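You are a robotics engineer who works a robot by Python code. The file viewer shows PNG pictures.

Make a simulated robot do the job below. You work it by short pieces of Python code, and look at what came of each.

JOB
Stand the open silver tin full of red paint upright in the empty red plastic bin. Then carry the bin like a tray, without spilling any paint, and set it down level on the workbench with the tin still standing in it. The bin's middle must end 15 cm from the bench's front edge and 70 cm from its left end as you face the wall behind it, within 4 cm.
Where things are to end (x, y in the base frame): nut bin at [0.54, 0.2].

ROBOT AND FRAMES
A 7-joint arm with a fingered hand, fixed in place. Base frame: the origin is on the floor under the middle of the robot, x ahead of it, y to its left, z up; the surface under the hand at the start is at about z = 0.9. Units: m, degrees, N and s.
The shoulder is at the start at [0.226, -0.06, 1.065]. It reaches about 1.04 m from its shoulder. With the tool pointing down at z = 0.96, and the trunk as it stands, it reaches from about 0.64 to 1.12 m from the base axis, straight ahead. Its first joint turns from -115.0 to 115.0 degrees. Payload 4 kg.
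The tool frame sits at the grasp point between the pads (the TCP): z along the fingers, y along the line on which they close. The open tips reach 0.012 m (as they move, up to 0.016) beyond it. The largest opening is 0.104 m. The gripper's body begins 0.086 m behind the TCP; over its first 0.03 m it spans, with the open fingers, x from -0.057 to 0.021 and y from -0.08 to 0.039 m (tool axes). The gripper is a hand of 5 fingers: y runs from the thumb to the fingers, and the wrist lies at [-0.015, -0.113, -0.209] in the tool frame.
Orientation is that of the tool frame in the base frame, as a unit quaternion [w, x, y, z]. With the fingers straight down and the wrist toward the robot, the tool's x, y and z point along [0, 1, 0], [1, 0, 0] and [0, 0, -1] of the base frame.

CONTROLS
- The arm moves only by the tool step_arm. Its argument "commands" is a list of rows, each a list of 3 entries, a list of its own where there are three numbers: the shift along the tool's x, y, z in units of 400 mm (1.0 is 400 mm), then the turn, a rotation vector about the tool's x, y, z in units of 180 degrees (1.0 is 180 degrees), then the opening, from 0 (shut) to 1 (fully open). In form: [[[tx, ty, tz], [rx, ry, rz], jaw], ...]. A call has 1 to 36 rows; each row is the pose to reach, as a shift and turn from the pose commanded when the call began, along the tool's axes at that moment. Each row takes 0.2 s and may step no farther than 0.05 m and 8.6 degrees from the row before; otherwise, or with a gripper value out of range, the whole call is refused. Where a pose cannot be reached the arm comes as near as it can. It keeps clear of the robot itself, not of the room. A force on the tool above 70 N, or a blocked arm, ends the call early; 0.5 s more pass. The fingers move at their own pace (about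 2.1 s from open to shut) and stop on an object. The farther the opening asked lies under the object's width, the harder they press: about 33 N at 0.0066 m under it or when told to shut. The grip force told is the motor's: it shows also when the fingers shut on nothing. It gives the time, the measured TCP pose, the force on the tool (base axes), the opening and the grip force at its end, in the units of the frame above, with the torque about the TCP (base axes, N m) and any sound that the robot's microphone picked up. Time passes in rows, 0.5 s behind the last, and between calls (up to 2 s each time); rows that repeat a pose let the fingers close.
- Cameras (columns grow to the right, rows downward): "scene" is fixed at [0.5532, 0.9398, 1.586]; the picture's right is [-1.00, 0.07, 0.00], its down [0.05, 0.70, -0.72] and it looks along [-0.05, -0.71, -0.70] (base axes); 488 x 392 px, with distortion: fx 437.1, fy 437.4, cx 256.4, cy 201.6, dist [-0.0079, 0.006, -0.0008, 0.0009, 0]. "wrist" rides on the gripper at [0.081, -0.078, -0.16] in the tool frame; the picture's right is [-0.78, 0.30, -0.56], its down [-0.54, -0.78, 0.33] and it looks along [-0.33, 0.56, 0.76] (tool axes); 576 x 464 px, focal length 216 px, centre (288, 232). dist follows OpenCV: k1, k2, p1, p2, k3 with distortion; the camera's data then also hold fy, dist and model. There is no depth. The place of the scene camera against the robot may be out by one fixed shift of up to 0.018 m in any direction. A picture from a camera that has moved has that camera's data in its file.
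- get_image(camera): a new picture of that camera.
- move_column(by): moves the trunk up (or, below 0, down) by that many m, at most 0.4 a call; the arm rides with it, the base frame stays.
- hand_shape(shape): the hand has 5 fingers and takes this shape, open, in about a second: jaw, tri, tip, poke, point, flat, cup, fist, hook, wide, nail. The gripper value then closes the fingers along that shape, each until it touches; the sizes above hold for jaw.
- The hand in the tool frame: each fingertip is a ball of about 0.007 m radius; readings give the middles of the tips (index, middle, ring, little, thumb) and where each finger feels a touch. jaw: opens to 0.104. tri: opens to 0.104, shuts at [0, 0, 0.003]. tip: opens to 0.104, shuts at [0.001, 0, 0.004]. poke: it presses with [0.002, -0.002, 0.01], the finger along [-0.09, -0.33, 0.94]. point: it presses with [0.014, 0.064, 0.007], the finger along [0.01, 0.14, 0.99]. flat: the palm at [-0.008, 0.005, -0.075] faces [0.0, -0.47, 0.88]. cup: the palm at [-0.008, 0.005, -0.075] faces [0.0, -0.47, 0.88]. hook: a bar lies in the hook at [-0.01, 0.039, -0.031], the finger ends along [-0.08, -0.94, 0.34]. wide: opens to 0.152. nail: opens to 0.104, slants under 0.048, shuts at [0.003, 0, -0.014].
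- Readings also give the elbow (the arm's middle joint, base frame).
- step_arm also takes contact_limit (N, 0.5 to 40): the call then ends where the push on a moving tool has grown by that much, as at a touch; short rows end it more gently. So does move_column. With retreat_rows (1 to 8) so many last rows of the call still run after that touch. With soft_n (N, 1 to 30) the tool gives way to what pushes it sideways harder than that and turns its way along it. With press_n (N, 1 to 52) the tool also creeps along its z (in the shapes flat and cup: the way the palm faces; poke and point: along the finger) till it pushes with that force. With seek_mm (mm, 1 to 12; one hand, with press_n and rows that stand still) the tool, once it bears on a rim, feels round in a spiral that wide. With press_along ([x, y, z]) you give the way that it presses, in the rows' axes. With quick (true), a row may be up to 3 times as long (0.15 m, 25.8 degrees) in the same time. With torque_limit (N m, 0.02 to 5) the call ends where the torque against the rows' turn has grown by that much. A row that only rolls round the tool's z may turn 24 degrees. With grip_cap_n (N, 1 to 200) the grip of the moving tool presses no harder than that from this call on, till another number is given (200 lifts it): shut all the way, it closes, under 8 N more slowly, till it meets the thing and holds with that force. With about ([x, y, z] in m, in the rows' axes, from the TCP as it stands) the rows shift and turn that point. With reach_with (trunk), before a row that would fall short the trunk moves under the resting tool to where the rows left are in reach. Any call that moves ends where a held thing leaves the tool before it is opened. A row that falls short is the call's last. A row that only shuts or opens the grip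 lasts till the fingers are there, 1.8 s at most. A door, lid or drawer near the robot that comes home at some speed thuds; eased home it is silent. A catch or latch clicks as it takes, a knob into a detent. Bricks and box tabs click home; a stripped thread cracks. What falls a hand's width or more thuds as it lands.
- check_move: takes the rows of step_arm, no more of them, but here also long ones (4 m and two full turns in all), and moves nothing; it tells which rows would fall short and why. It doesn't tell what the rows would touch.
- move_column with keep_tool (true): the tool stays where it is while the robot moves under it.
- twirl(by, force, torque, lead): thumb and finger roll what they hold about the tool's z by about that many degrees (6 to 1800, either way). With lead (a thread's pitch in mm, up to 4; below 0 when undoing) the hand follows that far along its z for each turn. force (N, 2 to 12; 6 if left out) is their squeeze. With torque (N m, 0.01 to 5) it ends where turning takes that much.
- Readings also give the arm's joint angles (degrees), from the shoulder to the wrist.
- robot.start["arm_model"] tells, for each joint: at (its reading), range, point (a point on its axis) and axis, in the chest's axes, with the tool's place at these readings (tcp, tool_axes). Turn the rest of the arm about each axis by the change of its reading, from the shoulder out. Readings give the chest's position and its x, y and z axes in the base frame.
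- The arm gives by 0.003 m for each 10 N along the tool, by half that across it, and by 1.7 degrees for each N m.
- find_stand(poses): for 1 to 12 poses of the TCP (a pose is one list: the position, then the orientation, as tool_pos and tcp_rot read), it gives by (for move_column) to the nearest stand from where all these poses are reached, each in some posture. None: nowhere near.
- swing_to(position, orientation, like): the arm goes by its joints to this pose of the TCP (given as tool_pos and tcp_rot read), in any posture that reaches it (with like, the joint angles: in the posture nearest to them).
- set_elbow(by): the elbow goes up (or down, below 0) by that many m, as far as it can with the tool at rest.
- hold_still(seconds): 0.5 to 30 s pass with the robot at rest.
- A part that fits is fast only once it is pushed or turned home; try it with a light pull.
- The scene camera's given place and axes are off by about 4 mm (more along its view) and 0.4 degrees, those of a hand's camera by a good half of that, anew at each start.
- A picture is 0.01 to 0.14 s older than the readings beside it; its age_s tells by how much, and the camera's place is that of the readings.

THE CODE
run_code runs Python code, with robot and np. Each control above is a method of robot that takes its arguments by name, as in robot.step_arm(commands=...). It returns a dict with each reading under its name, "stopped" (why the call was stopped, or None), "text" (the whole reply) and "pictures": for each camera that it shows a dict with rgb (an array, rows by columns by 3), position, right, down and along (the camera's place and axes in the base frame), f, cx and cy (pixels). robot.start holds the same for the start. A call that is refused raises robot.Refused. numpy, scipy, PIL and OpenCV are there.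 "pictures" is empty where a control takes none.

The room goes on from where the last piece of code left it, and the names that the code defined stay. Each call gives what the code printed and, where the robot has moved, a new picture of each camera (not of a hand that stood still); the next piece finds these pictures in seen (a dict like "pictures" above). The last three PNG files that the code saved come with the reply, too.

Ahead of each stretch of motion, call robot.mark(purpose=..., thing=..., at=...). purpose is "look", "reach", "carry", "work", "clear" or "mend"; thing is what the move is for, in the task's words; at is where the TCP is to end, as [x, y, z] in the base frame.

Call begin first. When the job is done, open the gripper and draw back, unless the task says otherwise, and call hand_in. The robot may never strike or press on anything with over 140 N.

Request:
begin()

```text
The code runs in /workdir/runs/start0.
time_s: 0.0
tool_pos: [0.44, 0.4298, 1.1326]
tcp_rot: [0.0, 0.707, 0.707, 0.0]
force: [0.4, 0.3, 0.2]
ft_torque: [0.02, 0.0, 0.0]
finger_gap: 0.1037
finger_force: 0.1
shape: jaw
fingertips: [[0.006, 0.0581, 0.0028], [-0.0109, 0.0592, 0.004], [-0.0277, 0.0591, -0.0006], [-0.0427, 0.0569, -0.0186], [-0.0007, -0.0595, 0.0016]]
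joint angles: [-68.3, 12.4, 11.6, 103.8, -44.1, 64.2, 99.5]
elbow: [0.2644, 0.0641, 1.4721]
trunk travel left (down, up): [-0.6, 0.31]
chest position: [0.2266, 0.0, 1.0635]
chest axes: [[1.0, 0.0, -0.0007], [0.0, 1.0, -0.0005], [0.0007, 0.0005, 1.0]]
at 0 s; pictures: scene, wrist
```

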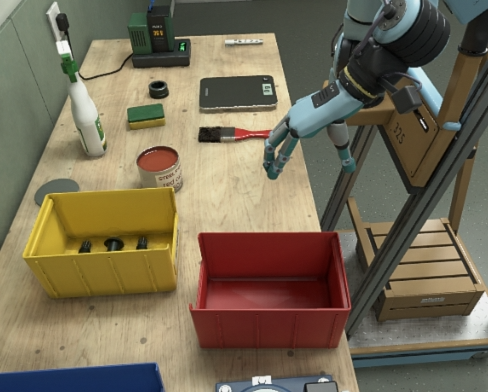

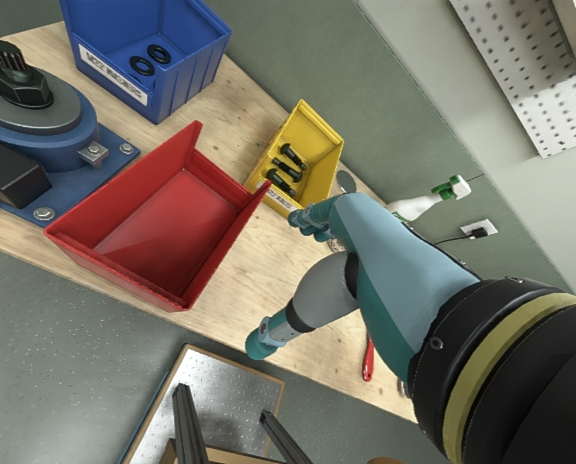

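```python
import json, os
from PIL import Image
s=robot.start
for k,v in s.items():
    if k=='pictures':
        for c,p in v.items():
            print(c,{kk:(vv if kk!='rgb' else vv.shape) for kk,vv in p.items()})
    else: print(k,v)
print(os.getcwd(), os.listdir('.'))
def save(img,name,sc=3,box=None):
    im=Image.fromarray(np.asarray(img).astype(np.uint8))
    if box: im=im.crop(box)
    im=im.resize((int(im.width*sc),int(im.height*sc)),Image.LANCZOS); im.save(name)
S0=s['pictures']['scene'];W0=s['pictures']['wrist']
save(S0['rgb'],'s0.png',3); save(W0['rgb'],'w0.png',3)
print([m for m in dir(robot) if not m.startswith('_')])
```

```text
stopped None
text time_s: 0.0
tool_pos: [0.44, 0.4298, 1.1326]
tcp_rot: [0.0, 0.707, 0.707, 0.0]
force: [0.4, 0.3, 0.2]
ft_torque: [0.02, 0.0, 0.0]
finger_gap: 0.1037
finger_force: 0.1
shape: jaw
fingertips: [[0.006, 0.0581, 0.0028], [-0.0109, 0.0592, 0.004], [-0.0277, 0.0591, -0.0006], [-0.0427, 0.0569, -0.0186], [-0.0007, -0.0595, 0.0016]]
joint angles: [-68.3, 12.4, 11.6, 103.8, -44.1, 64.2, 99.5]
elbow: [0.2644, 0.0641, 1.4721]
trunk travel left (down, up): [-0.6, 0.31]
chest position: [0.2266, 0.0, 1.0635]
chest axes: [[1.0, 0.0, -0.0007], [0.0, 1.0, -0.0005], [0.0007, 0.0005, 1.0]]
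time_s 0.0
tool_pos [0.44, 0.4298, 1.1326]
tcp_rot [0.0, 0.707, 0.707, 0.0]
force [0.4, 0.3, 0.2]
ft_torque [0.02, 0.0, 0.0]
finger_gap 0.1037
finger_force 0.1
shape jaw
fingertips [[0.006, 0.0581, 0.0028], [-0.0109, 0.0592, 0.004], [-0.0277, 0.0591, -0.0006], [-0.0427, 0.0569, -0.0186], [-0.0007, -0.0595, 0.0016]]
joint angles [-68.3, 12.4, 11.6, 103.8, -44.1, 64.2, 99.5]
elbow [0.2644, 0.0641, 1.4721]
trunk travel left (down, up) [-0.6, 0.31]
chest position [0.2266, 0.0, 1.0635]
chest axes [[1.0, 0.0, -0.0007], [0.0, 1.0, -0.0005], [0.0007, 0.0005, 1.0]]
scene {'position': array([0.5532, 0.9398, 1.586 ]), 'right': array([-0.9973,  0.0737,  0.    ]), 'down': array([ 0.0515,  0.6957, -0.7164]), 'along': array([-0.0528, -0.7145, -0.6976]), 'f': 437.1, 'cx': 256.4, 'cy': 201.6, 'fy': 437.4, 'dist': array([-0.0079,  0.006 , -0.0008,  0.0009,  0.    ]), 'model': 'radial', 'age_s': 0.064, 'rgb': (392, 488, 3)}
wrist {'position': array([0.3608, 0.5098, 1.2897]), 'right': array([ 0.2962, -0.7765,  0.5562]), 'down': array([-0.7777, -0.5341, -0.3315]), 'along': array([ 0.5544, -0.3344, -0.7621]), 'f': 215.7, 'cx': 288.0, 'cy': 232.0, 'age_s': 0.043, 'rgb': (464, 576, 3)}
arm_model {'at': [-68.3, 12.42, 11.55, 103.8, -44.05, 64.15, 99.5], 'range': [[-112.0, 112.0], [-18.0, 155.0], [-147.0, 147.0], [2.0, 147.0], [-164.0, 164.0], [-115.0, 115.0], [-172.0, 172.0]], 'point': [[-0.0006, -0.0604, -0.0995], [-0.0007, -0.0605, 0.0005], [0.0093, -0.0351, 0.1247], [0.0395, 0.0627, 0.4062], [0.0615, 0.1864, 0.3896], [0.0983, 0.4134, 0.2778], [0.1405, 0.4134, 0.2219]], 'axis': [[0.0007, 0.0005, -1.0], [-0.9292, 0.3697, -0.0004], [0.0789, 0.1995, 0.9767], [-0.9827, 0.1804, 0.0425], [0.1441, 0.8877, -0.4372], [-0.7873, -0.1648, -0.5941], [0.6023, 0.0003, -0.7983]], 'slides': [False, False, False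, False, False, False, False], 'tcp': [0.2119, 0.4285, 0.0686], 'tool_axes': [[0.0001, 1.0, 0.0004], [1.0, -0.0001, 0.0006], [0.0006, 0.0004, -1.0]]}
/workdir/runs/start0 ['now.json', '.link', '.new', '.mark', '.shown', 'printed.txt', 'pics']
['Refused', 'start']
at 0 s; pictures: s0.png, w0.png
```

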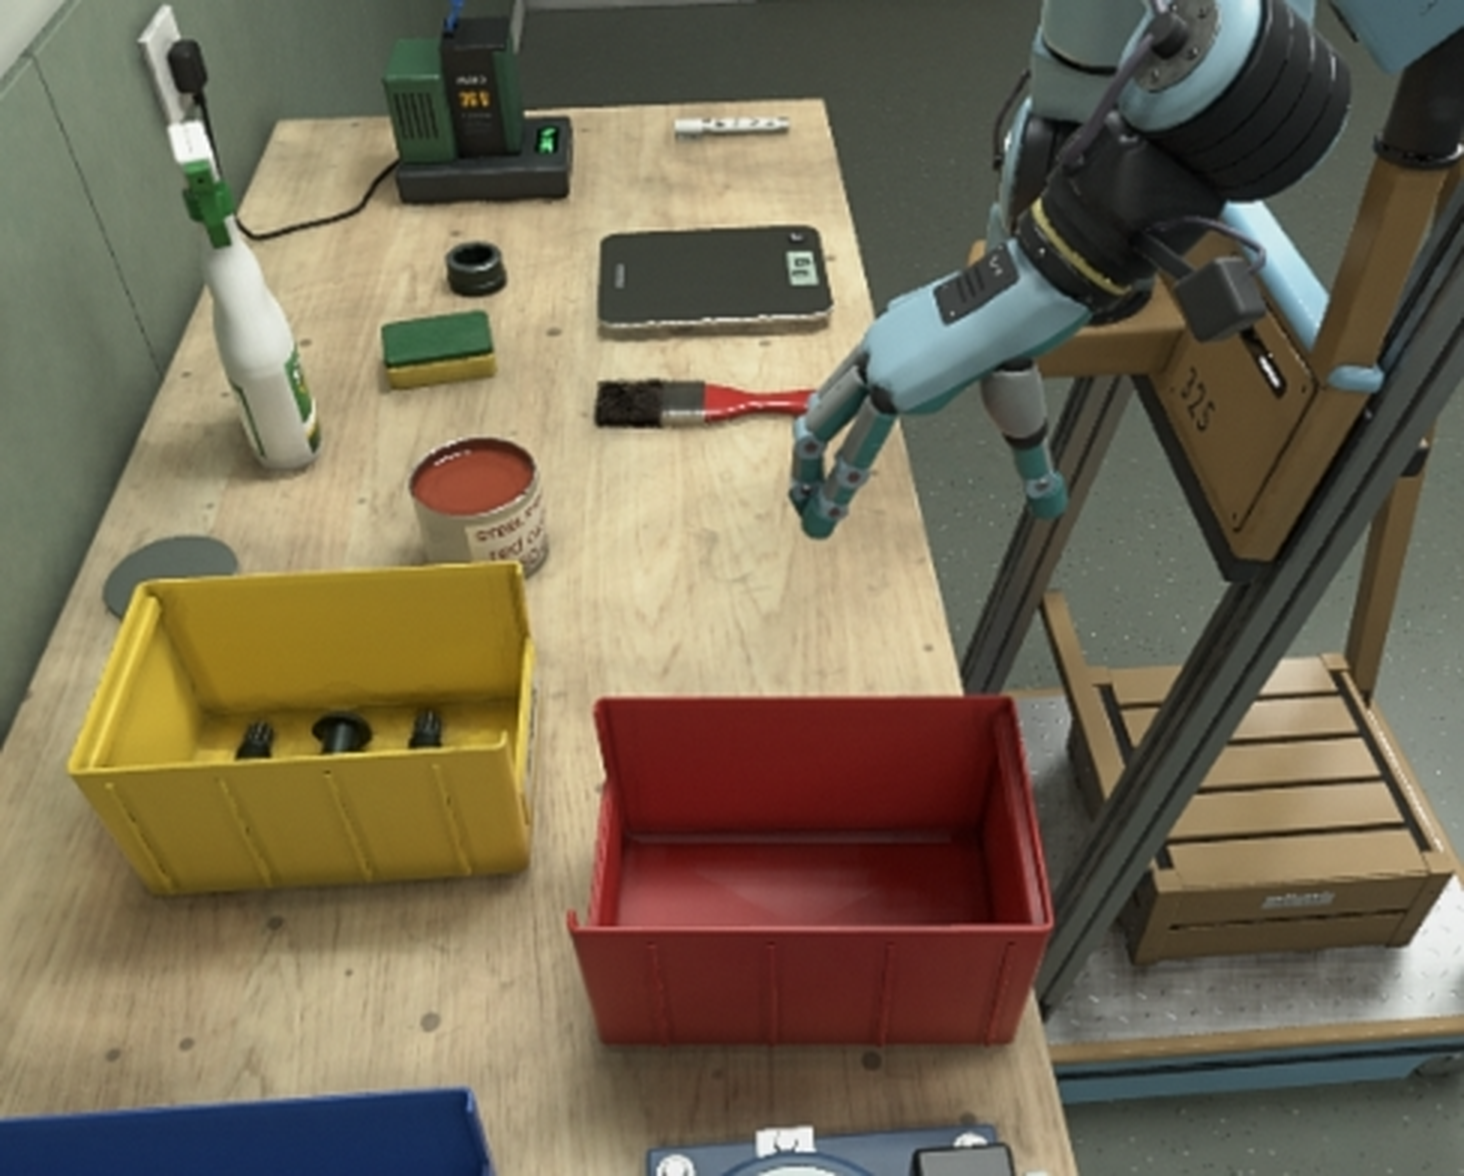

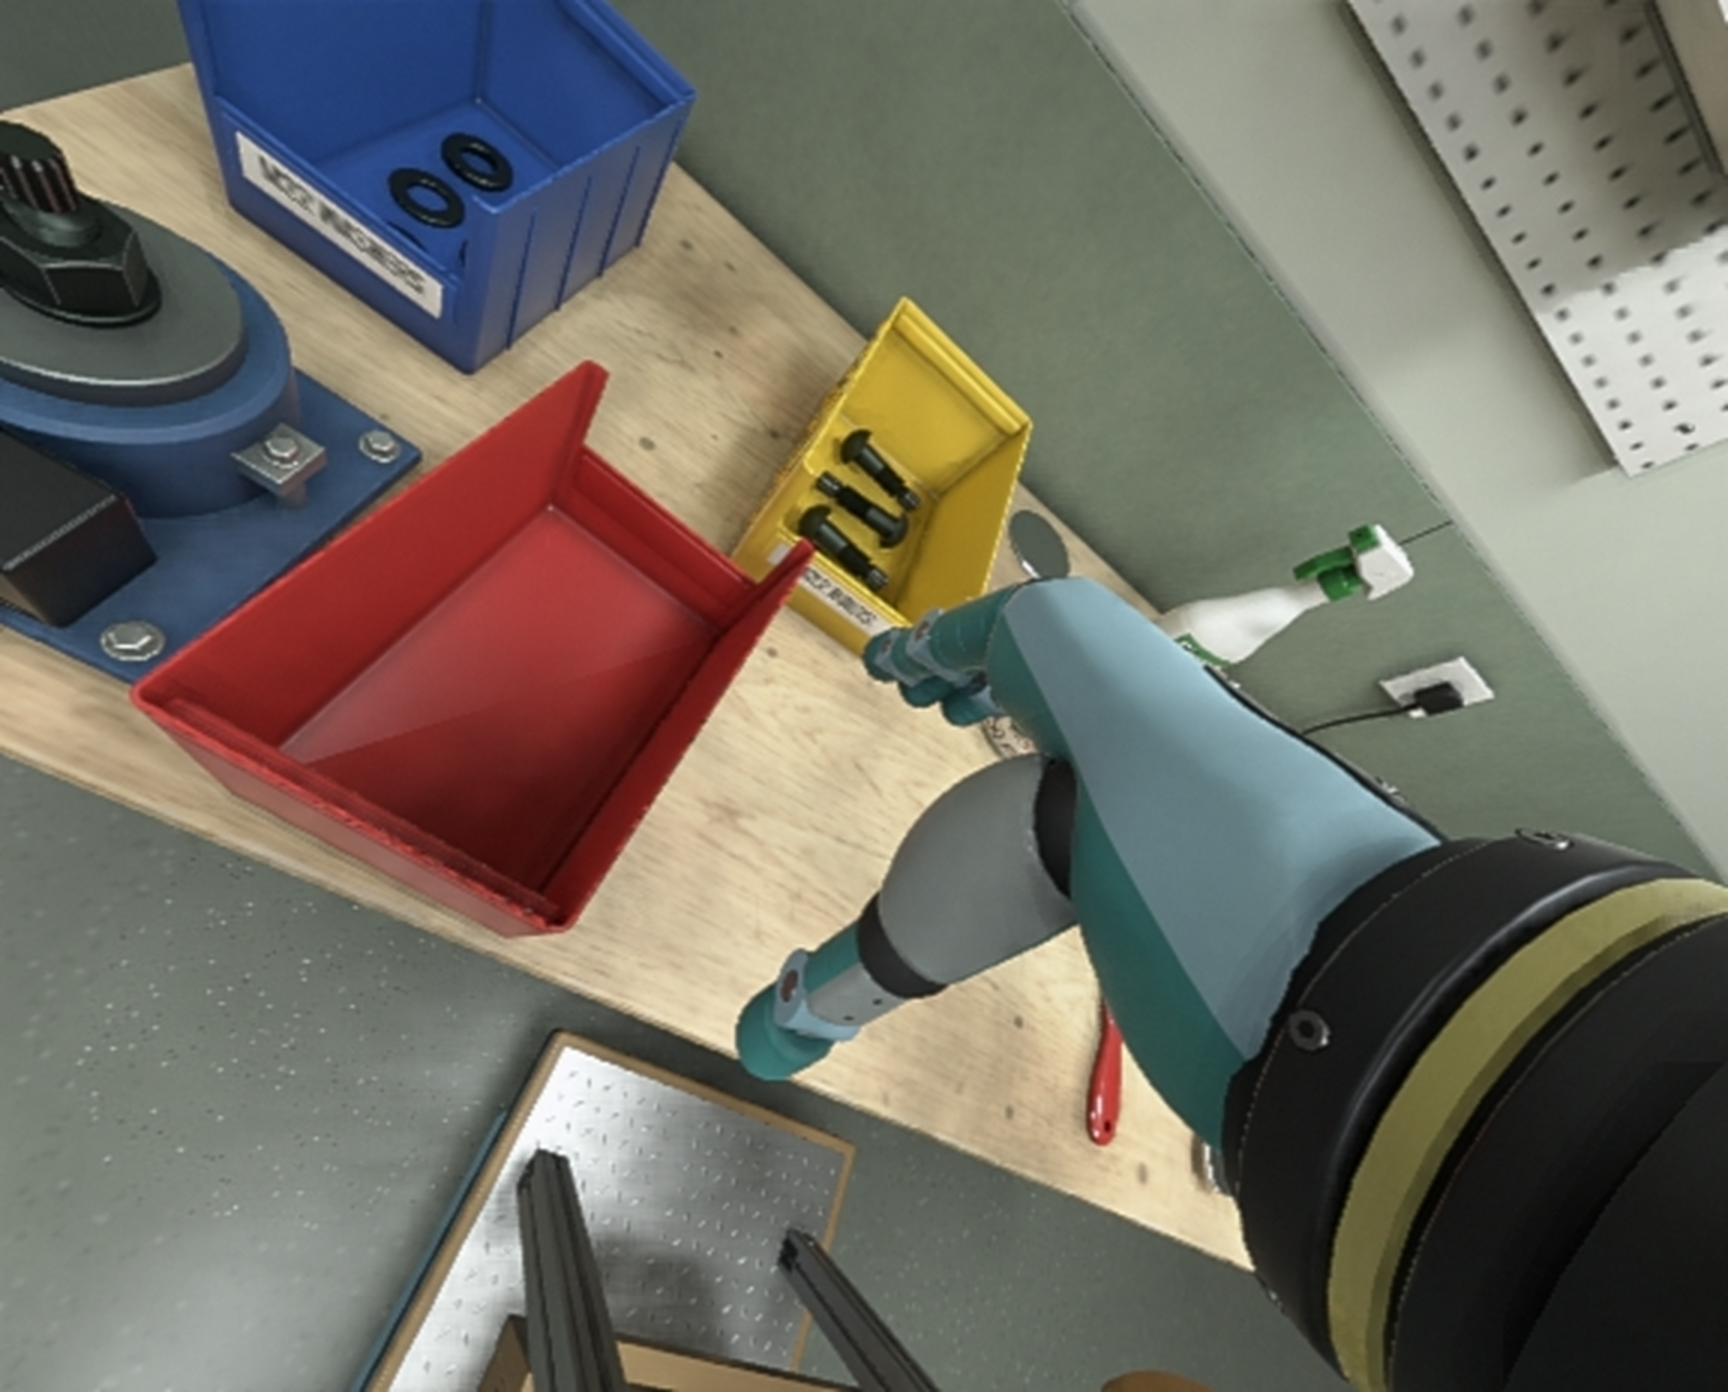

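```python
import cv2
from scipy.spatial.transform import Rotation as Rot
def ray(cam,u,v):
    f=cam['f'];fy=cam.get('fy',f)
    x=(u-cam['cx'])/f;y=(v-cam['cy'])/fy
    if 'dist' in cam:
        K=np.array([[f,0,cam['cx']],[0,fy,cam['cy']],[0,0,1]])
        x,y=cv2.undistortPoints(np.array([[[u,v]]],float),K,np.array(cam['dist']))[0,0]
    d=np.array(cam['right'])*x+np.array(cam['down'])*y+np.array(cam['along'])
    return np.array(cam['position'],float),d/np.linalg.norm(d)
def onz(cam,u,v,z):
    o,d=ray(cam,u,v);return o+d*(z-o[2])/d[2]
def proj(cam,P):
    P=np.atleast_2d(P)-np.array(cam['position'])
    X=np.stack([P@np.array(cam['right']),P@np.array(cam['down']),P@np.array(cam['along'])],1)
    f=cam['f'];fy=cam.get('fy',f)
    K=np.array([[f,0,cam['cx']],[0,fy,cam['cy']],[0,0,1]])
    return cv2.projectPoints(X,np.zeros(3),np.zeros(3),K,np.array(cam.get('dist',np.zeros(5)),float))[0][:,0]
def tri(obs):
    A=np.zeros((3,3));b=np.zeros(3);R=[]
    for cam,u,v in obs:
        o,d=ray(cam,u,v);M=np.eye(3)-np.outer(d,d);A+=M;b+=M@o;R.append((o,M))
    p=np.linalg.solve(A,b)
    return p,[round(np.linalg.norm(M@(p-o)),4) for o,M in R]
from PIL import ImageDraw
def crop(cam,name,box,sc=6,pts=None,step=10):
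    im=Image.fromarray(np.asarray(cam['rgb']).astype(np.uint8)).crop(box)
    im=im.resize((im.width*sc,im.height*sc),Image.BICUBIC)
    d=ImageDraw.Draw(im)
    # pixel centre convention: pixel index i covers i..i+1 ; label ticks in continuous coords
    for u in range((box[0]//step+1)*step,box[2],step):
        x=(u-box[0])*sc;d.line([x,0,x,8],fill=(255,255,0));d.text((x+2,8),str(u),fill=(255,255,0))
    for v in range((box[1]//step+1)*step,box[3],step):
        y=(v-box[1])*sc;d.line([0,y,8,y],fill=(255,255,0));d.text((10,y-4),str(v),fill=(255,255,0))
    if pts is not None:
        for u,v in pts:
            x=(u-box[0])*sc;y=(v-box[1])*sc;d.ellipse([x-2,y-2,x+2,y+2],fill=(0,255,255))
    im.save(name)
crop(S0,'a.png',(180,220,370,360),8)
crop(S0,'b.png',(120,130,200,210),14)
crop(W0,'c.png',(30,105,290,325),6)
```

```text
at 0 s; pictures: a.png, b.png, c.png
```

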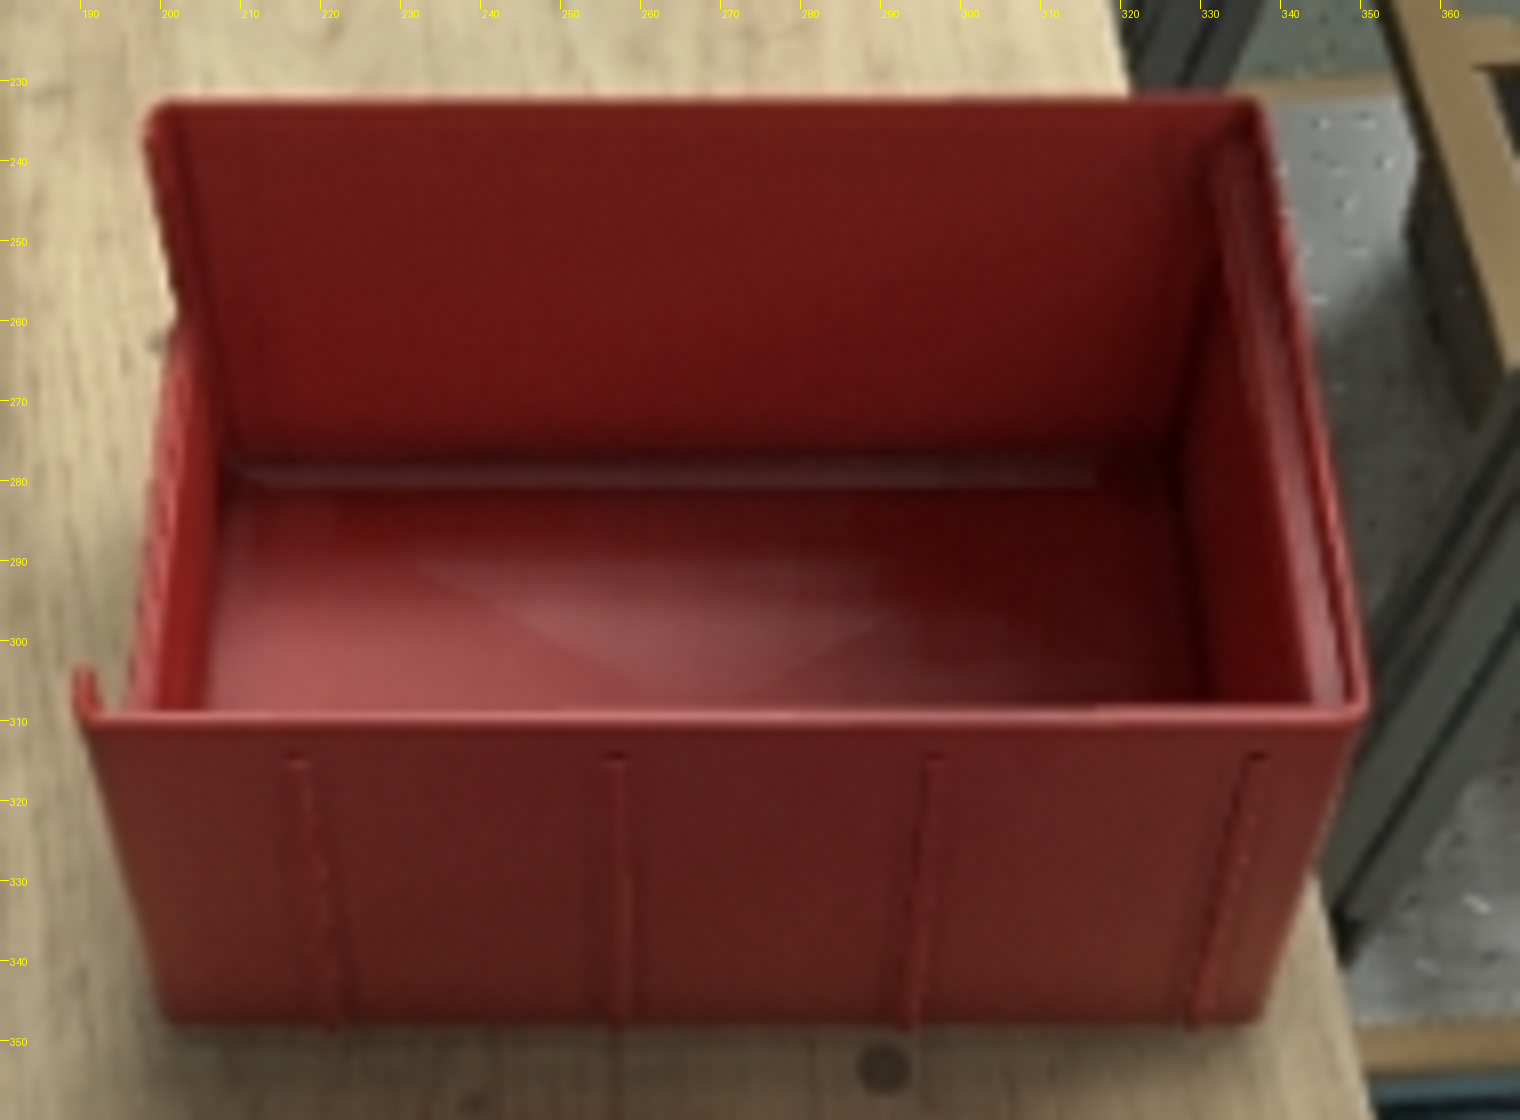

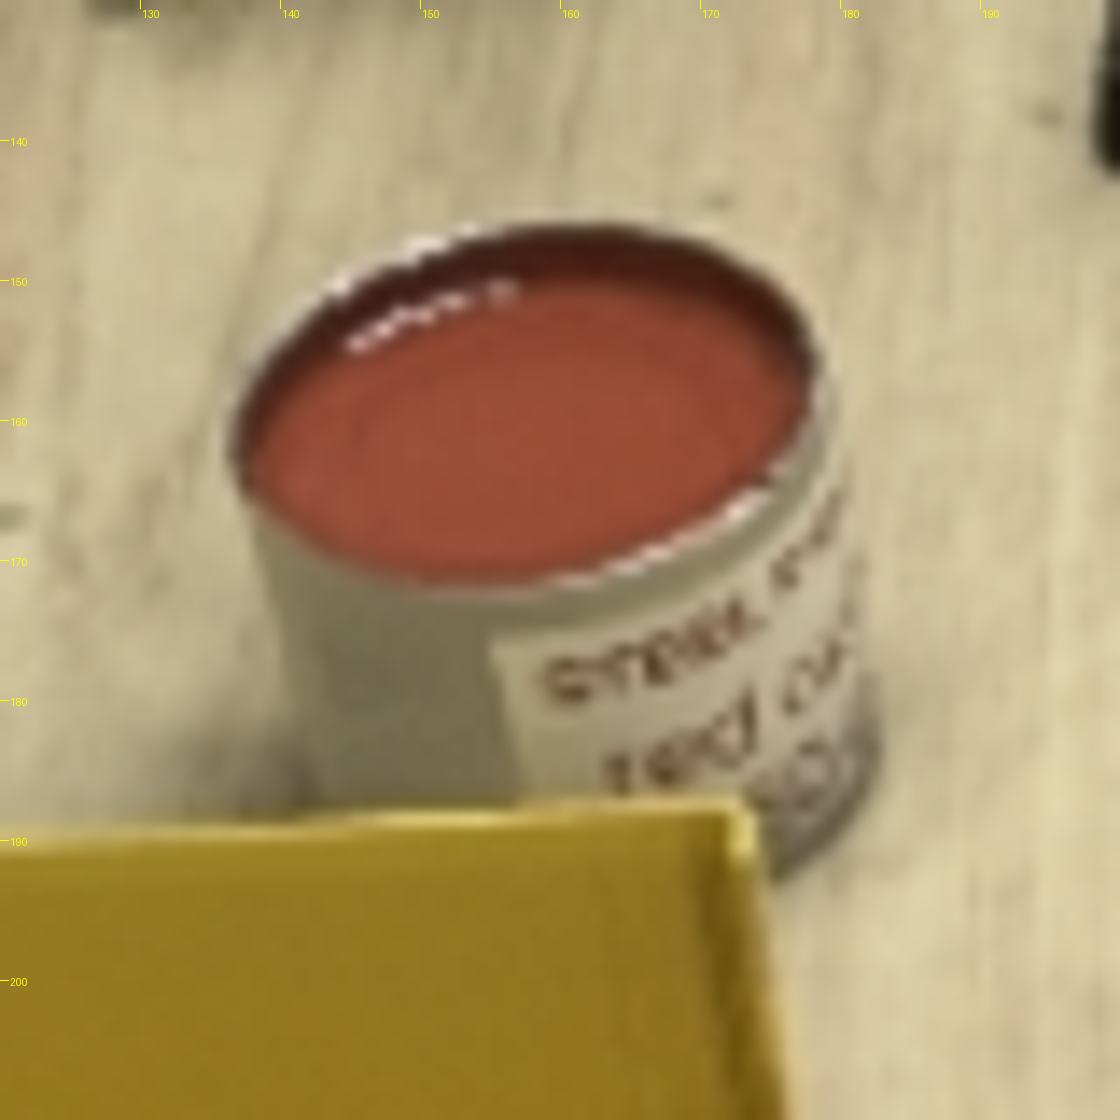

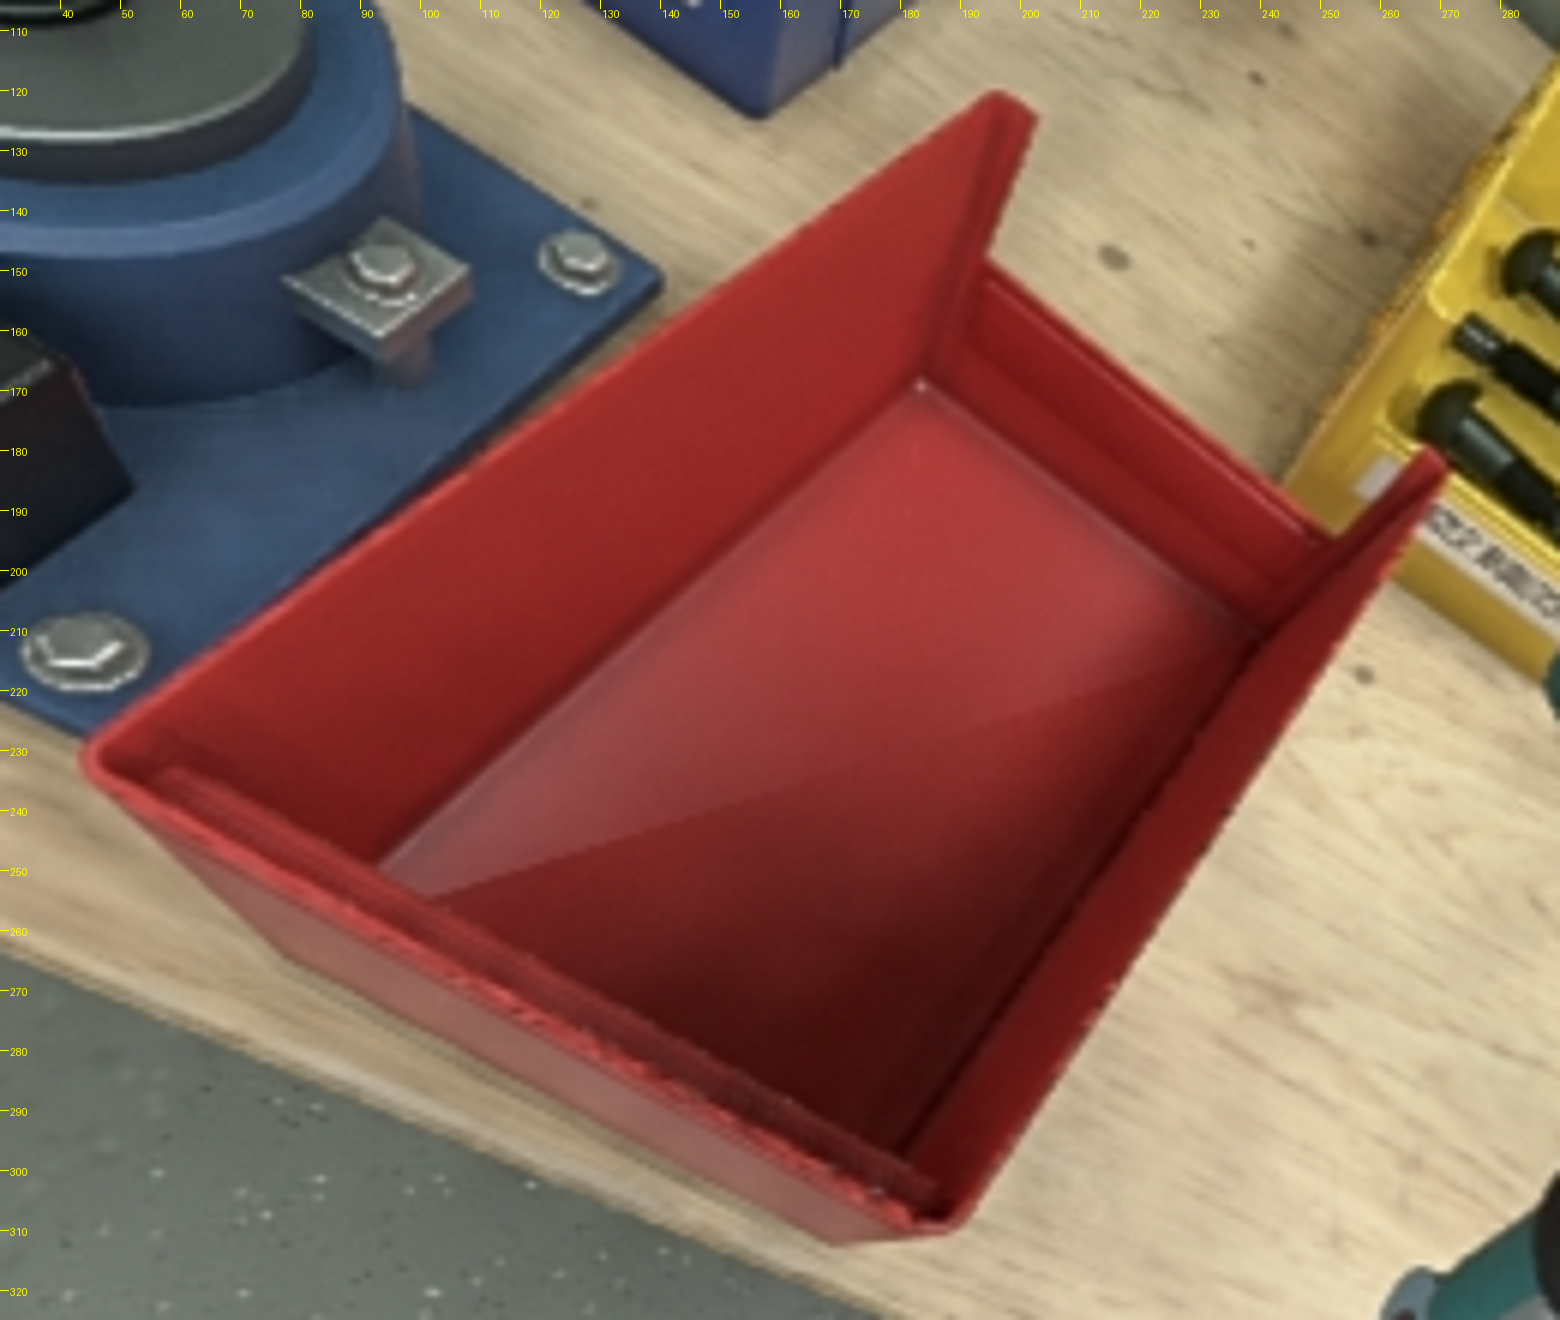

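```python
pairs={'near+y top':((350.5,309.5),(43.5,231.5)),
'near-y top':((337,232.5),(189.5,310)),
'far+y top':((190,310),(195.5,120)),
'far-y top':((199.5,233),(270.5,180.5)),
'near+y bot':((337.5,348),(78,264.5)),
'knot1':((143.3,340.5),(215.5,147.7)),
'knot2':((91.5,307.8),(258,144.7)),
'yellow far +y top':((23.5,256.5),(301.5,99.5)),
'yellow far -y top':((46.5,194),(343.5,141.5)),
'blue near bot':((0,0),(156.5,124.5)),
'bolt1':((225,389.5),(126.5,148)),
'bolt2':((323,381),(44,212.5)),
'brushend':((0,0),(367,379)),
}
for k,(a,b) in pairs.items():
    p,e=tri([(S0,*a),(W0,*b)])
    print(k,p.round(4),e,'S z.9',onz(S0,*a,0.9).round(4),'W z.9',onz(W0,*b,0.9).round(4))
print('bench edge W',[onz(W0,u,v,0.9).round(3) for u,v in [(30,263),(180,324.5),(300,373),(415,423)]])
print('bench edge S',[onz(S0,u,v,0.9).round(3) for u,v in [(275,33),(290,100),(321,230),(345,330),(359,390)]])
print('bench left W',[onz(W0,u,v,0.9).round(3) for u,v in [(5,35),(62,21)]])
# fingertips in scene
def RT(r):
    q=r['tcp_rot'];return Rot.from_quat([q[1],q[2],q[3],q[0]]).as_matrix(),np.array(r['tool_pos'])
R,t=RT(s)
tips=np.array(s['fingertips'])@R.T+t
print(tips,proj(S0,tips),proj(W0,tips))
crop(S0,'a.png',(250,100,380,200),10,proj(S0,tips))
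crop(W0,'b.png',(230,180,360,370),6,proj(W0,tips))
crop(W0,'c.png',(280,160,400,280),10)
```

```text
near+y top [0.3972 0.6094 1.0399] [np.float64(0.0035), np.float64(0.0035)] S z.9 [0.3533 0.5266 0.9   ] W z.9 [0.4225 0.663  0.9   ]
near-y top [0.3883 0.4745 1.0529] [np.float64(0.0014), np.float64(0.0014)] S z.9 [0.3395 0.3423 0.9   ] W z.9 [0.4081 0.4505 0.9   ]
far+y top [0.6214 0.5937 1.0335] [np.float64(0.0032), np.float64(0.0032)] S z.9 [0.6408 0.5064 0.9   ] W z.9 [0.7518 0.6396 0.9   ]
far-y top [0.6089 0.4573 1.0432] [np.float64(0.0051), np.float64(0.0051)] S z.9 [0.6272 0.3224 0.9   ] W z.9 [0.7441 0.4328 0.9   ]
near+y bot [0.3988 0.605  0.9173] [np.float64(0.0033), np.float64(0.0033)] S z.9 [0.3918 0.5977 0.9   ] W z.9 [0.4037 0.608  0.9   ]
knot1 [0.7125 0.5703 0.9134] [np.float64(0.003), np.float64(0.003)] S z.9 [0.718  0.5603 0.9   ] W z.9 [0.7216 0.5742 0.9   ]
knot2 [0.8105 0.5014 0.9115] [np.float64(0.0047), np.float64(0.0047)] S z.9 [0.8184 0.4891 0.9   ] W z.9 [0.8183 0.5041 0.9   ]
yellow far +y top [0.8913 0.4783 1.0309] [np.float64(0.0064), np.float64(0.0064)] S z.9 [0.9771 0.3598 0.9   ] W z.9 [1.1427 0.4689 0.9   ]
yellow far -y top [0.8941 0.3327 1.0294] [np.float64(0.0081), np.float64(0.0081)] S z.9 [0.9802 0.177  0.9   ] W z.9 [1.1378 0.258  0.9   ]
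blue near bot [0.5712 0.5692 1.3393] [np.float64(0.1963), np.float64(0.1963)] S z.9 [ 1.5082 -1.0786  0.9   ] W z.9 [0.6778 0.6785 0.9   ]
bolt1 [0.5797 0.6659 0.9292] [np.float64(0.0006), np.float64(0.0006)] S z.9 [0.5814 0.6533 0.9   ] W z.9 [0.5968 0.6788 0.9   ]
bolt2 [0.4345 0.665  0.9349] [np.float64(0.002), np.float64(0.002)] S z.9 [0.4262 0.6512 0.9   ] W z.9 [0.4437 0.6793 0.9   ]
brushend [0.3454 1.1834 1.7366] [np.float64(0.0991), np.float64(0.0991)] S z.9 [ 1.5082 -1.0786  0.9   ] W z.9 [0.4268 0.0215 0.9   ]
bench edge W [array([0.384, 0.647, 0.9  ]), array([0.385, 0.452, 0.9  ]), array([0.386, 0.211, 0.9  ]), array([ 0.382, -0.167,  0.9  ])]
bench edge S [array([ 0.366, -0.655,  0.9  ]), array([ 0.371, -0.184,  0.9  ]), array([0.372, 0.333, 0.9  ]), array([0.372, 0.566, 0.9  ]), array([0.373, 0.669, 0.9  ])]
bench left W [array([0.648, 0.894, 0.9  ]), array([0.744, 0.892, 0.9  ])]
[[0.4981 0.4358 1.1298]
 [0.4992 0.4189 1.1286]
 [0.4991 0.4021 1.1332]
 [0.4969 0.3871 1.1512]
 [0.3805 0.4291 1.131 ]] [[267.82658271 184.48798257]
 [266.14024264 177.97213879]
 [265.31142759 168.93906719]
 [266.0144914  154.23042855]
 [341.51454352 177.40047872]] [[296.90294569 218.20140652]
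 [308.61683682 226.67145536]
 [322.91658864 233.71700165]
 [344.88484065 237.44200663]
 [261.15479015 341.15858899]]
at 0 s; pictures: a.png, b.png, c.png
```

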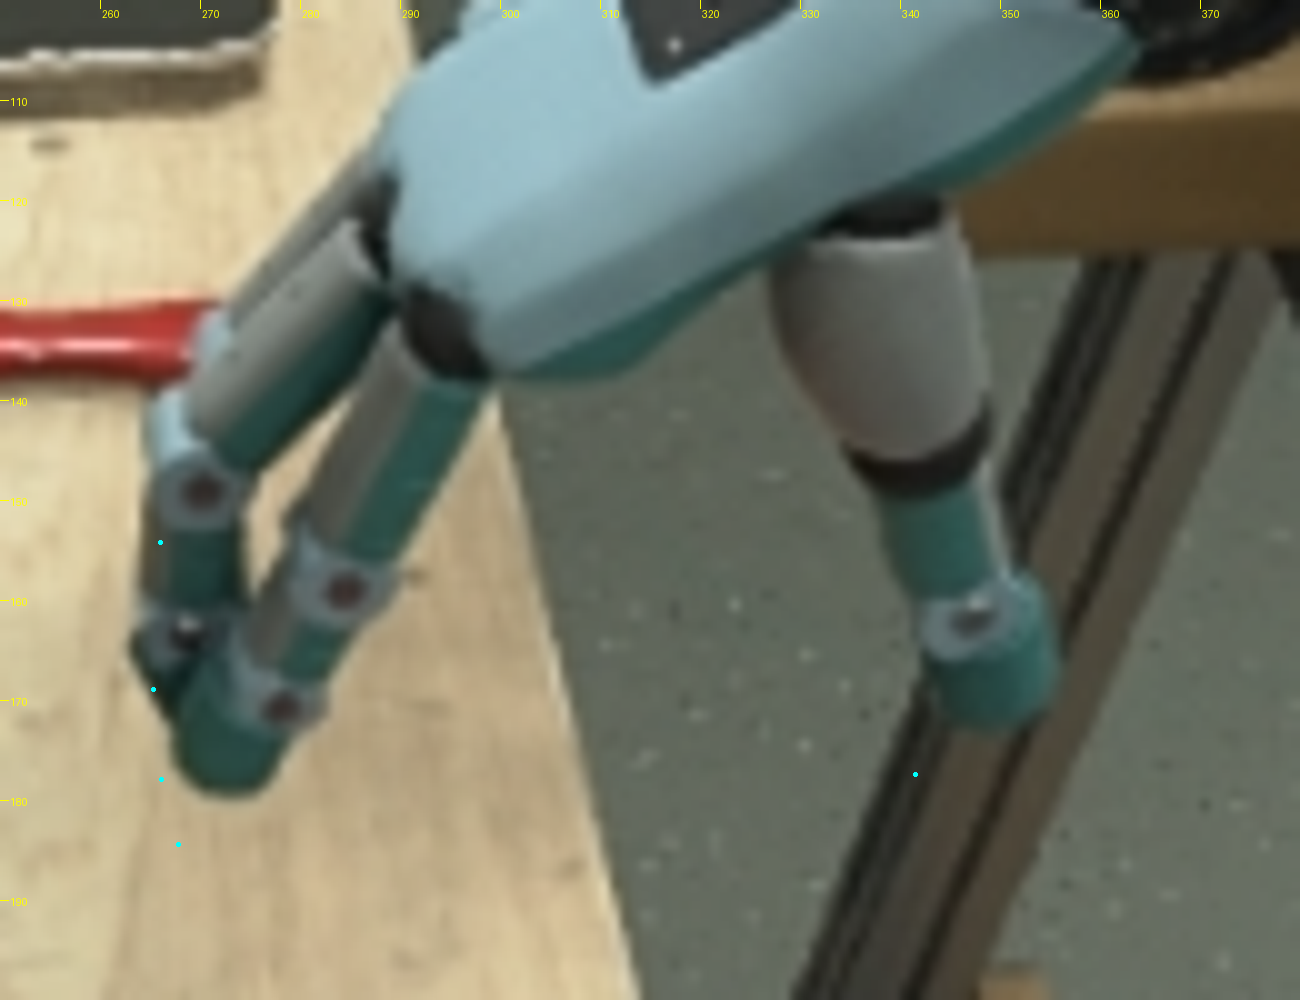

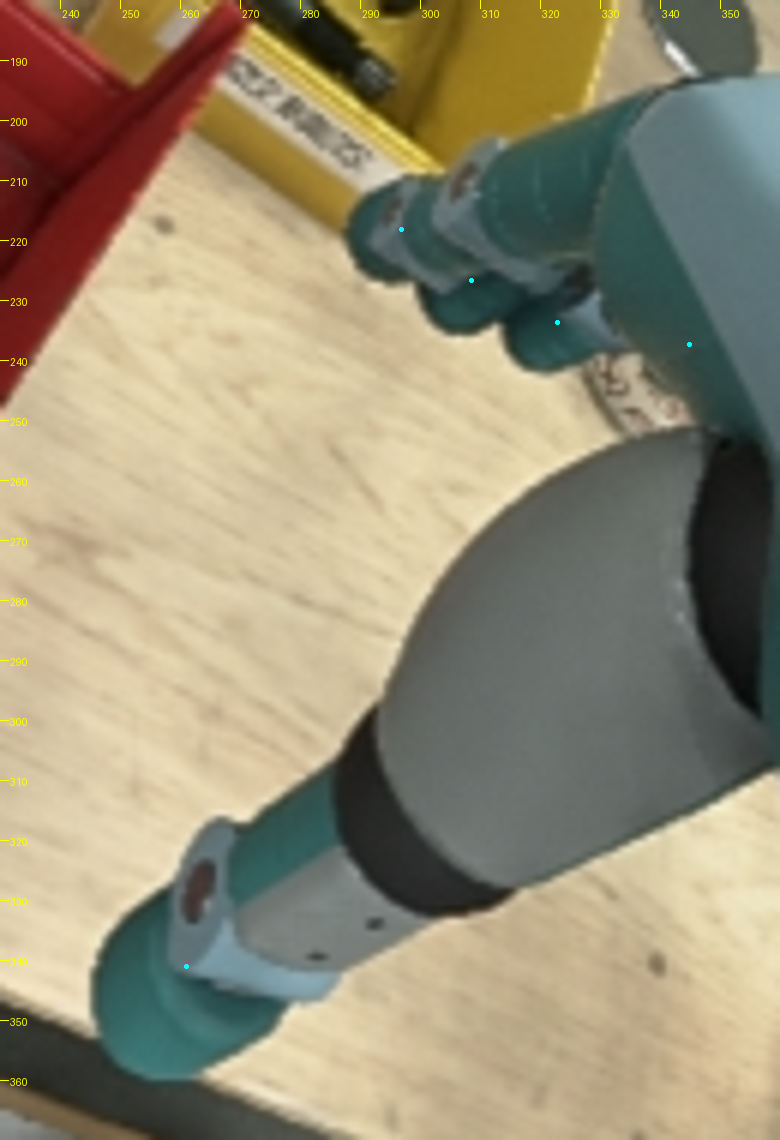

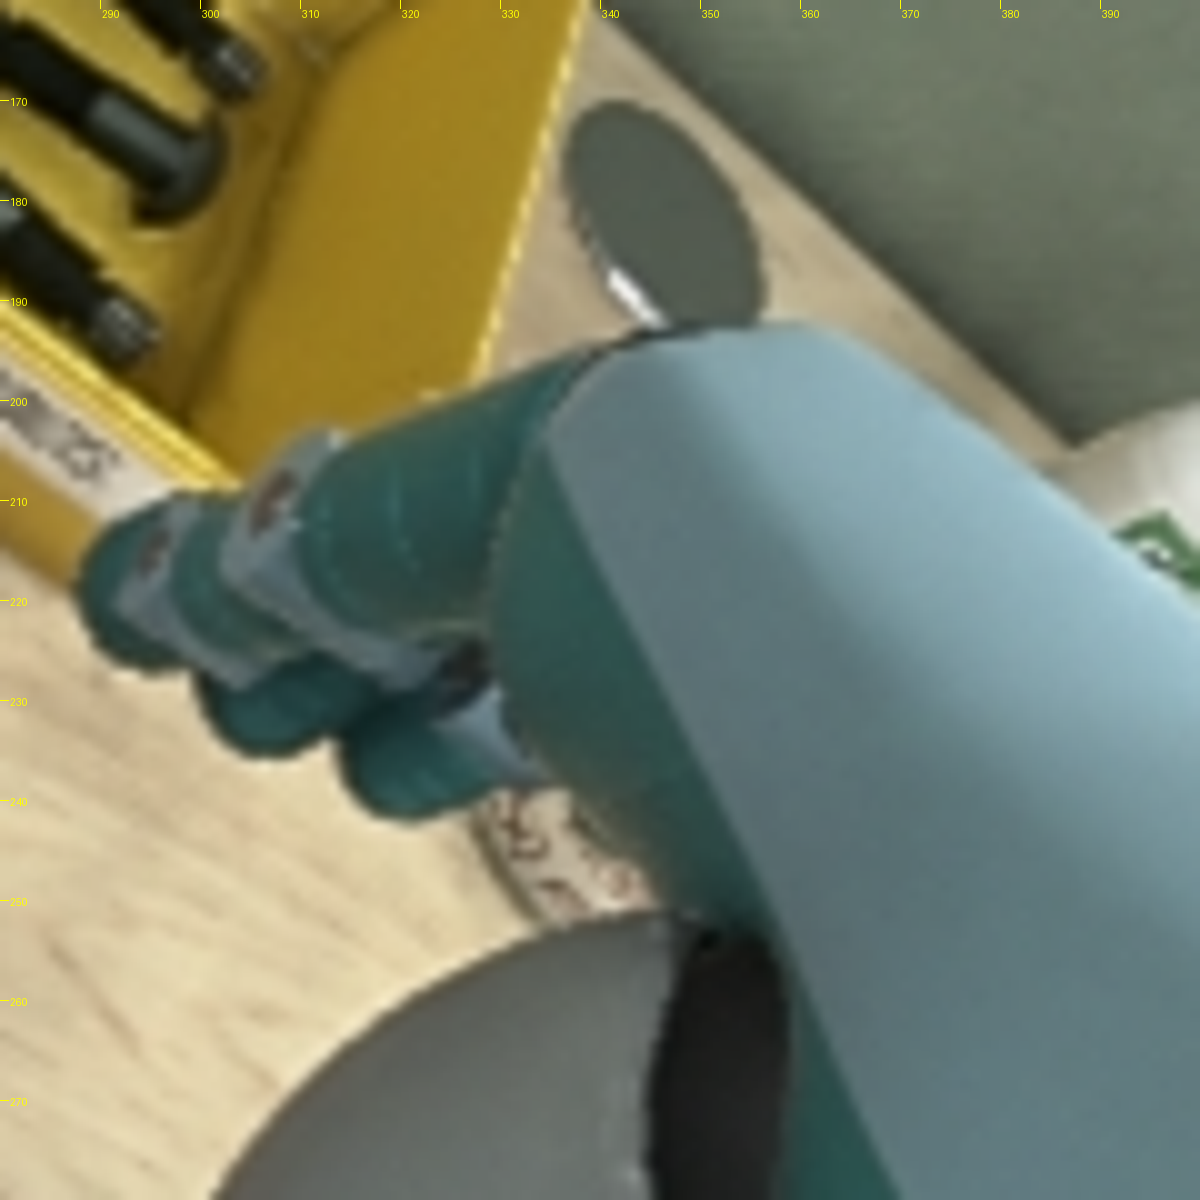

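```python
from scipy.optimize import least_squares
def adj(cam,dp,dr):
    c=dict(cam);Rr=Rot.from_rotvec(dr).as_matrix()
    c['position']=np.array(cam['position'])+dp
    for k in('right','down','along'):c[k]=Rr@np.array(cam[k])
    return c
def binpts(b):
    cx,cy,yaw,L,Wd,H,Lb,Wb,z0=b
    c,s_=np.cos(yaw),np.sin(yaw)
    def P(a,bb,z):return np.array([cx+c*a-s_*bb,cy+s_*a+c*bb,z0+z])
    return dict(npT=P(-L/2,Wd/2,H),nmT=P(-L/2,-Wd/2,H),fpT=P(L/2,Wd/2,H),fmT=P(L/2,-Wd/2,H),
                npB=P(-Lb/2,Wb/2,0),nmB=P(-Lb/2,-Wb/2,0),fpB=P(Lb/2,Wb/2,0),fmB=P(Lb/2,-Wb/2,0))
obsS=dict(npT=(351.5,310),nmT=(337.3,232),fpT=(189.5,310.8),fmT=(198.3,232.7),npB=(337.7,348),fpB=(200.3,348))
obsW=dict(npT=(42,231.5),nmT=(189.5,311),fpT=(195.5,119),fmT=(271.7,181),npB=(77.5,264.5),nmB=(168.5,313))
marks=[((143.3,340.5),(215.5,147.7)),((91.5,307.8),(258,144.7)),((309.5,215.8),(339.5,340.5))]
free=[((23.5,256.5),(301.5,99.5))]
def res(x):
    S=adj(S0,x[0:3],x[3:6]);W=adj(W0,x[6:9],x[9:12]);b=x[12:21];P=binpts(b);r=[]
    for k,uv in obsS.items():r+=list((proj(S,P[k])[0]-uv)/0.7)
    for k,uv in obsW.items():r+=list((proj(W,P[k])[0]-uv)/0.7)
    for a,bb in marks:
        p=onz(S,*a,b[8]);r+=list((proj(W,p)[0]-bb)/0.7)
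    r+=list((proj(S,tips[0])[0]-(272.7,174.5))/0.8)+list((proj(S,tips[4])[0]-(349.3,167.3))/0.8)
    r+=list((proj(W,tips[0])[0]-(295.5,219))/1.5)+list((proj(W,tips[1])[0]-(307,227.8))/1.5)+list((proj(W,tips[2])[0]-(321,234.5))/1.5)
    r+=list(x[0:3]/0.012)+list(x[3:6]/0.006)+list(x[6:9]/0.002)+list(x[9:12]/0.004)+[(b[8]-0.9)/0.005]
    return np.array(r)
x0=np.r_[np.zeros(12),0.505,0.535,-0.07,0.22,0.135,0.13,0.22,0.135,0.9]
o=least_squares(res,x0);print(o.x.round(4),o.fun.round(1))
print('sd',np.sqrt(np.diag(np.linalg.inv(o.jac.T@o.jac))).round(4))
xs=o.x;SC=lambda c:adj(c,xs[0:3],xs[3:6]);S=SC(S0);W=adj(W0,xs[6:9],xs[9:12])
for n,uv,y in [('iDIP',(278,170.5),.444),('iPIP',(284.5,159),.444),('iMCP',(294,133),.44),('mDIP',(268.7,163.3),.427),('mPIP',(270.3,149),.427),('tIP',(347,162),.437),('tMCP',(341,146),.432),('tCMC',(336,121),.43)]:
    oo,d=ray(S,*uv);p=oo+d*(y-oo[1])/d[1];print(n,((p-t)@R).round(4))
# tin
rim=[(136.3,161.5),(140,153),(150,147.3),(161,145.5),(172,148.5),(178.7,156),(176.5,163.5),(167,169.5),(154,172.3),(143,170)]
for h in(0.07,0.075,0.08,0.085,0.09):
    P=np.array([onz(S,*uv,xs[20]+h) for uv in rim])[:,:2]
    f=least_squares(lambda c:np.linalg.norm(P-c[:2],axis=1)-c[2],[*P.mean(0),.04])
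    B=np.array([onz(S,*uv,xs[20]) for uv in [(182.8,184),(180.5,189),(176,192.5)]])[:,:2]
    BW=np.array([onz(W,*uv,xs[20]) for uv in [(327.5,242),(330,247.5),(333.5,251.5)]])[:,:2]
    print(h,f.x.round(4),np.linalg.norm(B-f.x[:2],axis=1).round(4),np.linalg.norm(BW-f.x[:2],axis=1).round(4))
```

```text
[-0.0375  0.1211 -0.1003 -0.2042 -0.0373  0.074  -0.0026 -0.0015 -0.0029
  0.0589 -0.0228 -0.0411  0.5184  0.5436 -0.0922  0.2324  0.151   0.1148
  0.2274  0.1254  0.912 ] [ -3.9  -0.9   6.2  14.7  -5.7 -11.5  10.6   8.9   5.2  10.4  -2.8  -0.1
  -4.6   0.1   5.8  -1.7  -4.4  -1.8   2.2  -2.7   9.    6.1   5.9  -1.2
   1.9  -0.4   6.9  -5.8 -36.4  12.8   7.4   4.8   0.9   7.2   3.9  -1.8
   4.4  -2.5   5.1  -2.9  -3.1  10.1  -8.4 -34.   -6.2  12.3  -1.3  -0.7
  -1.5  14.7  -5.7 -10.3   2.4]
sd [0.003  0.0051 0.0038 0.0034 0.0031 0.0037 0.0012 0.0011 0.0013 0.0032
 0.0028 0.0033 0.0012 0.0012 0.004  0.0021 0.0014 0.0014 0.0022 0.0015
 0.0027]
iDIP [ 0.0142  0.0591 -0.0163]
iPIP [ 0.0142  0.0485 -0.0365]
iMCP [ 0.0102  0.0334 -0.0783]
mDIP [-0.0028  0.0735 -0.021 ]
mPIP [-0.0028  0.0702 -0.0466]
tIP [ 0.0072 -0.0516 -0.0233]
tMCP [ 0.0022 -0.0413 -0.0495]
tCMC [ 0.0002 -0.0315 -0.091 ]
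0.07 [0.8003 0.0482 0.0669] [0.0618 0.0712 0.0762] [0.239  0.237  0.2306]
0.075 [0.7975 0.0582 0.0662] [0.0571 0.0632 0.0668] [0.2291 0.2274 0.2212]
0.08 [0.7946 0.0683 0.0656] [0.0539 0.0561 0.0577] [0.2193 0.2178 0.2119]
0.085 [0.7918 0.0783 0.0649] [0.0527 0.0502 0.0491] [0.2095 0.2083 0.2026]
0.09 [0.789  0.0884 0.0643] [0.0536 0.046  0.0414] [0.1998 0.199  0.1936]
at 0 s; pictures: none, as the robot has not moved
```

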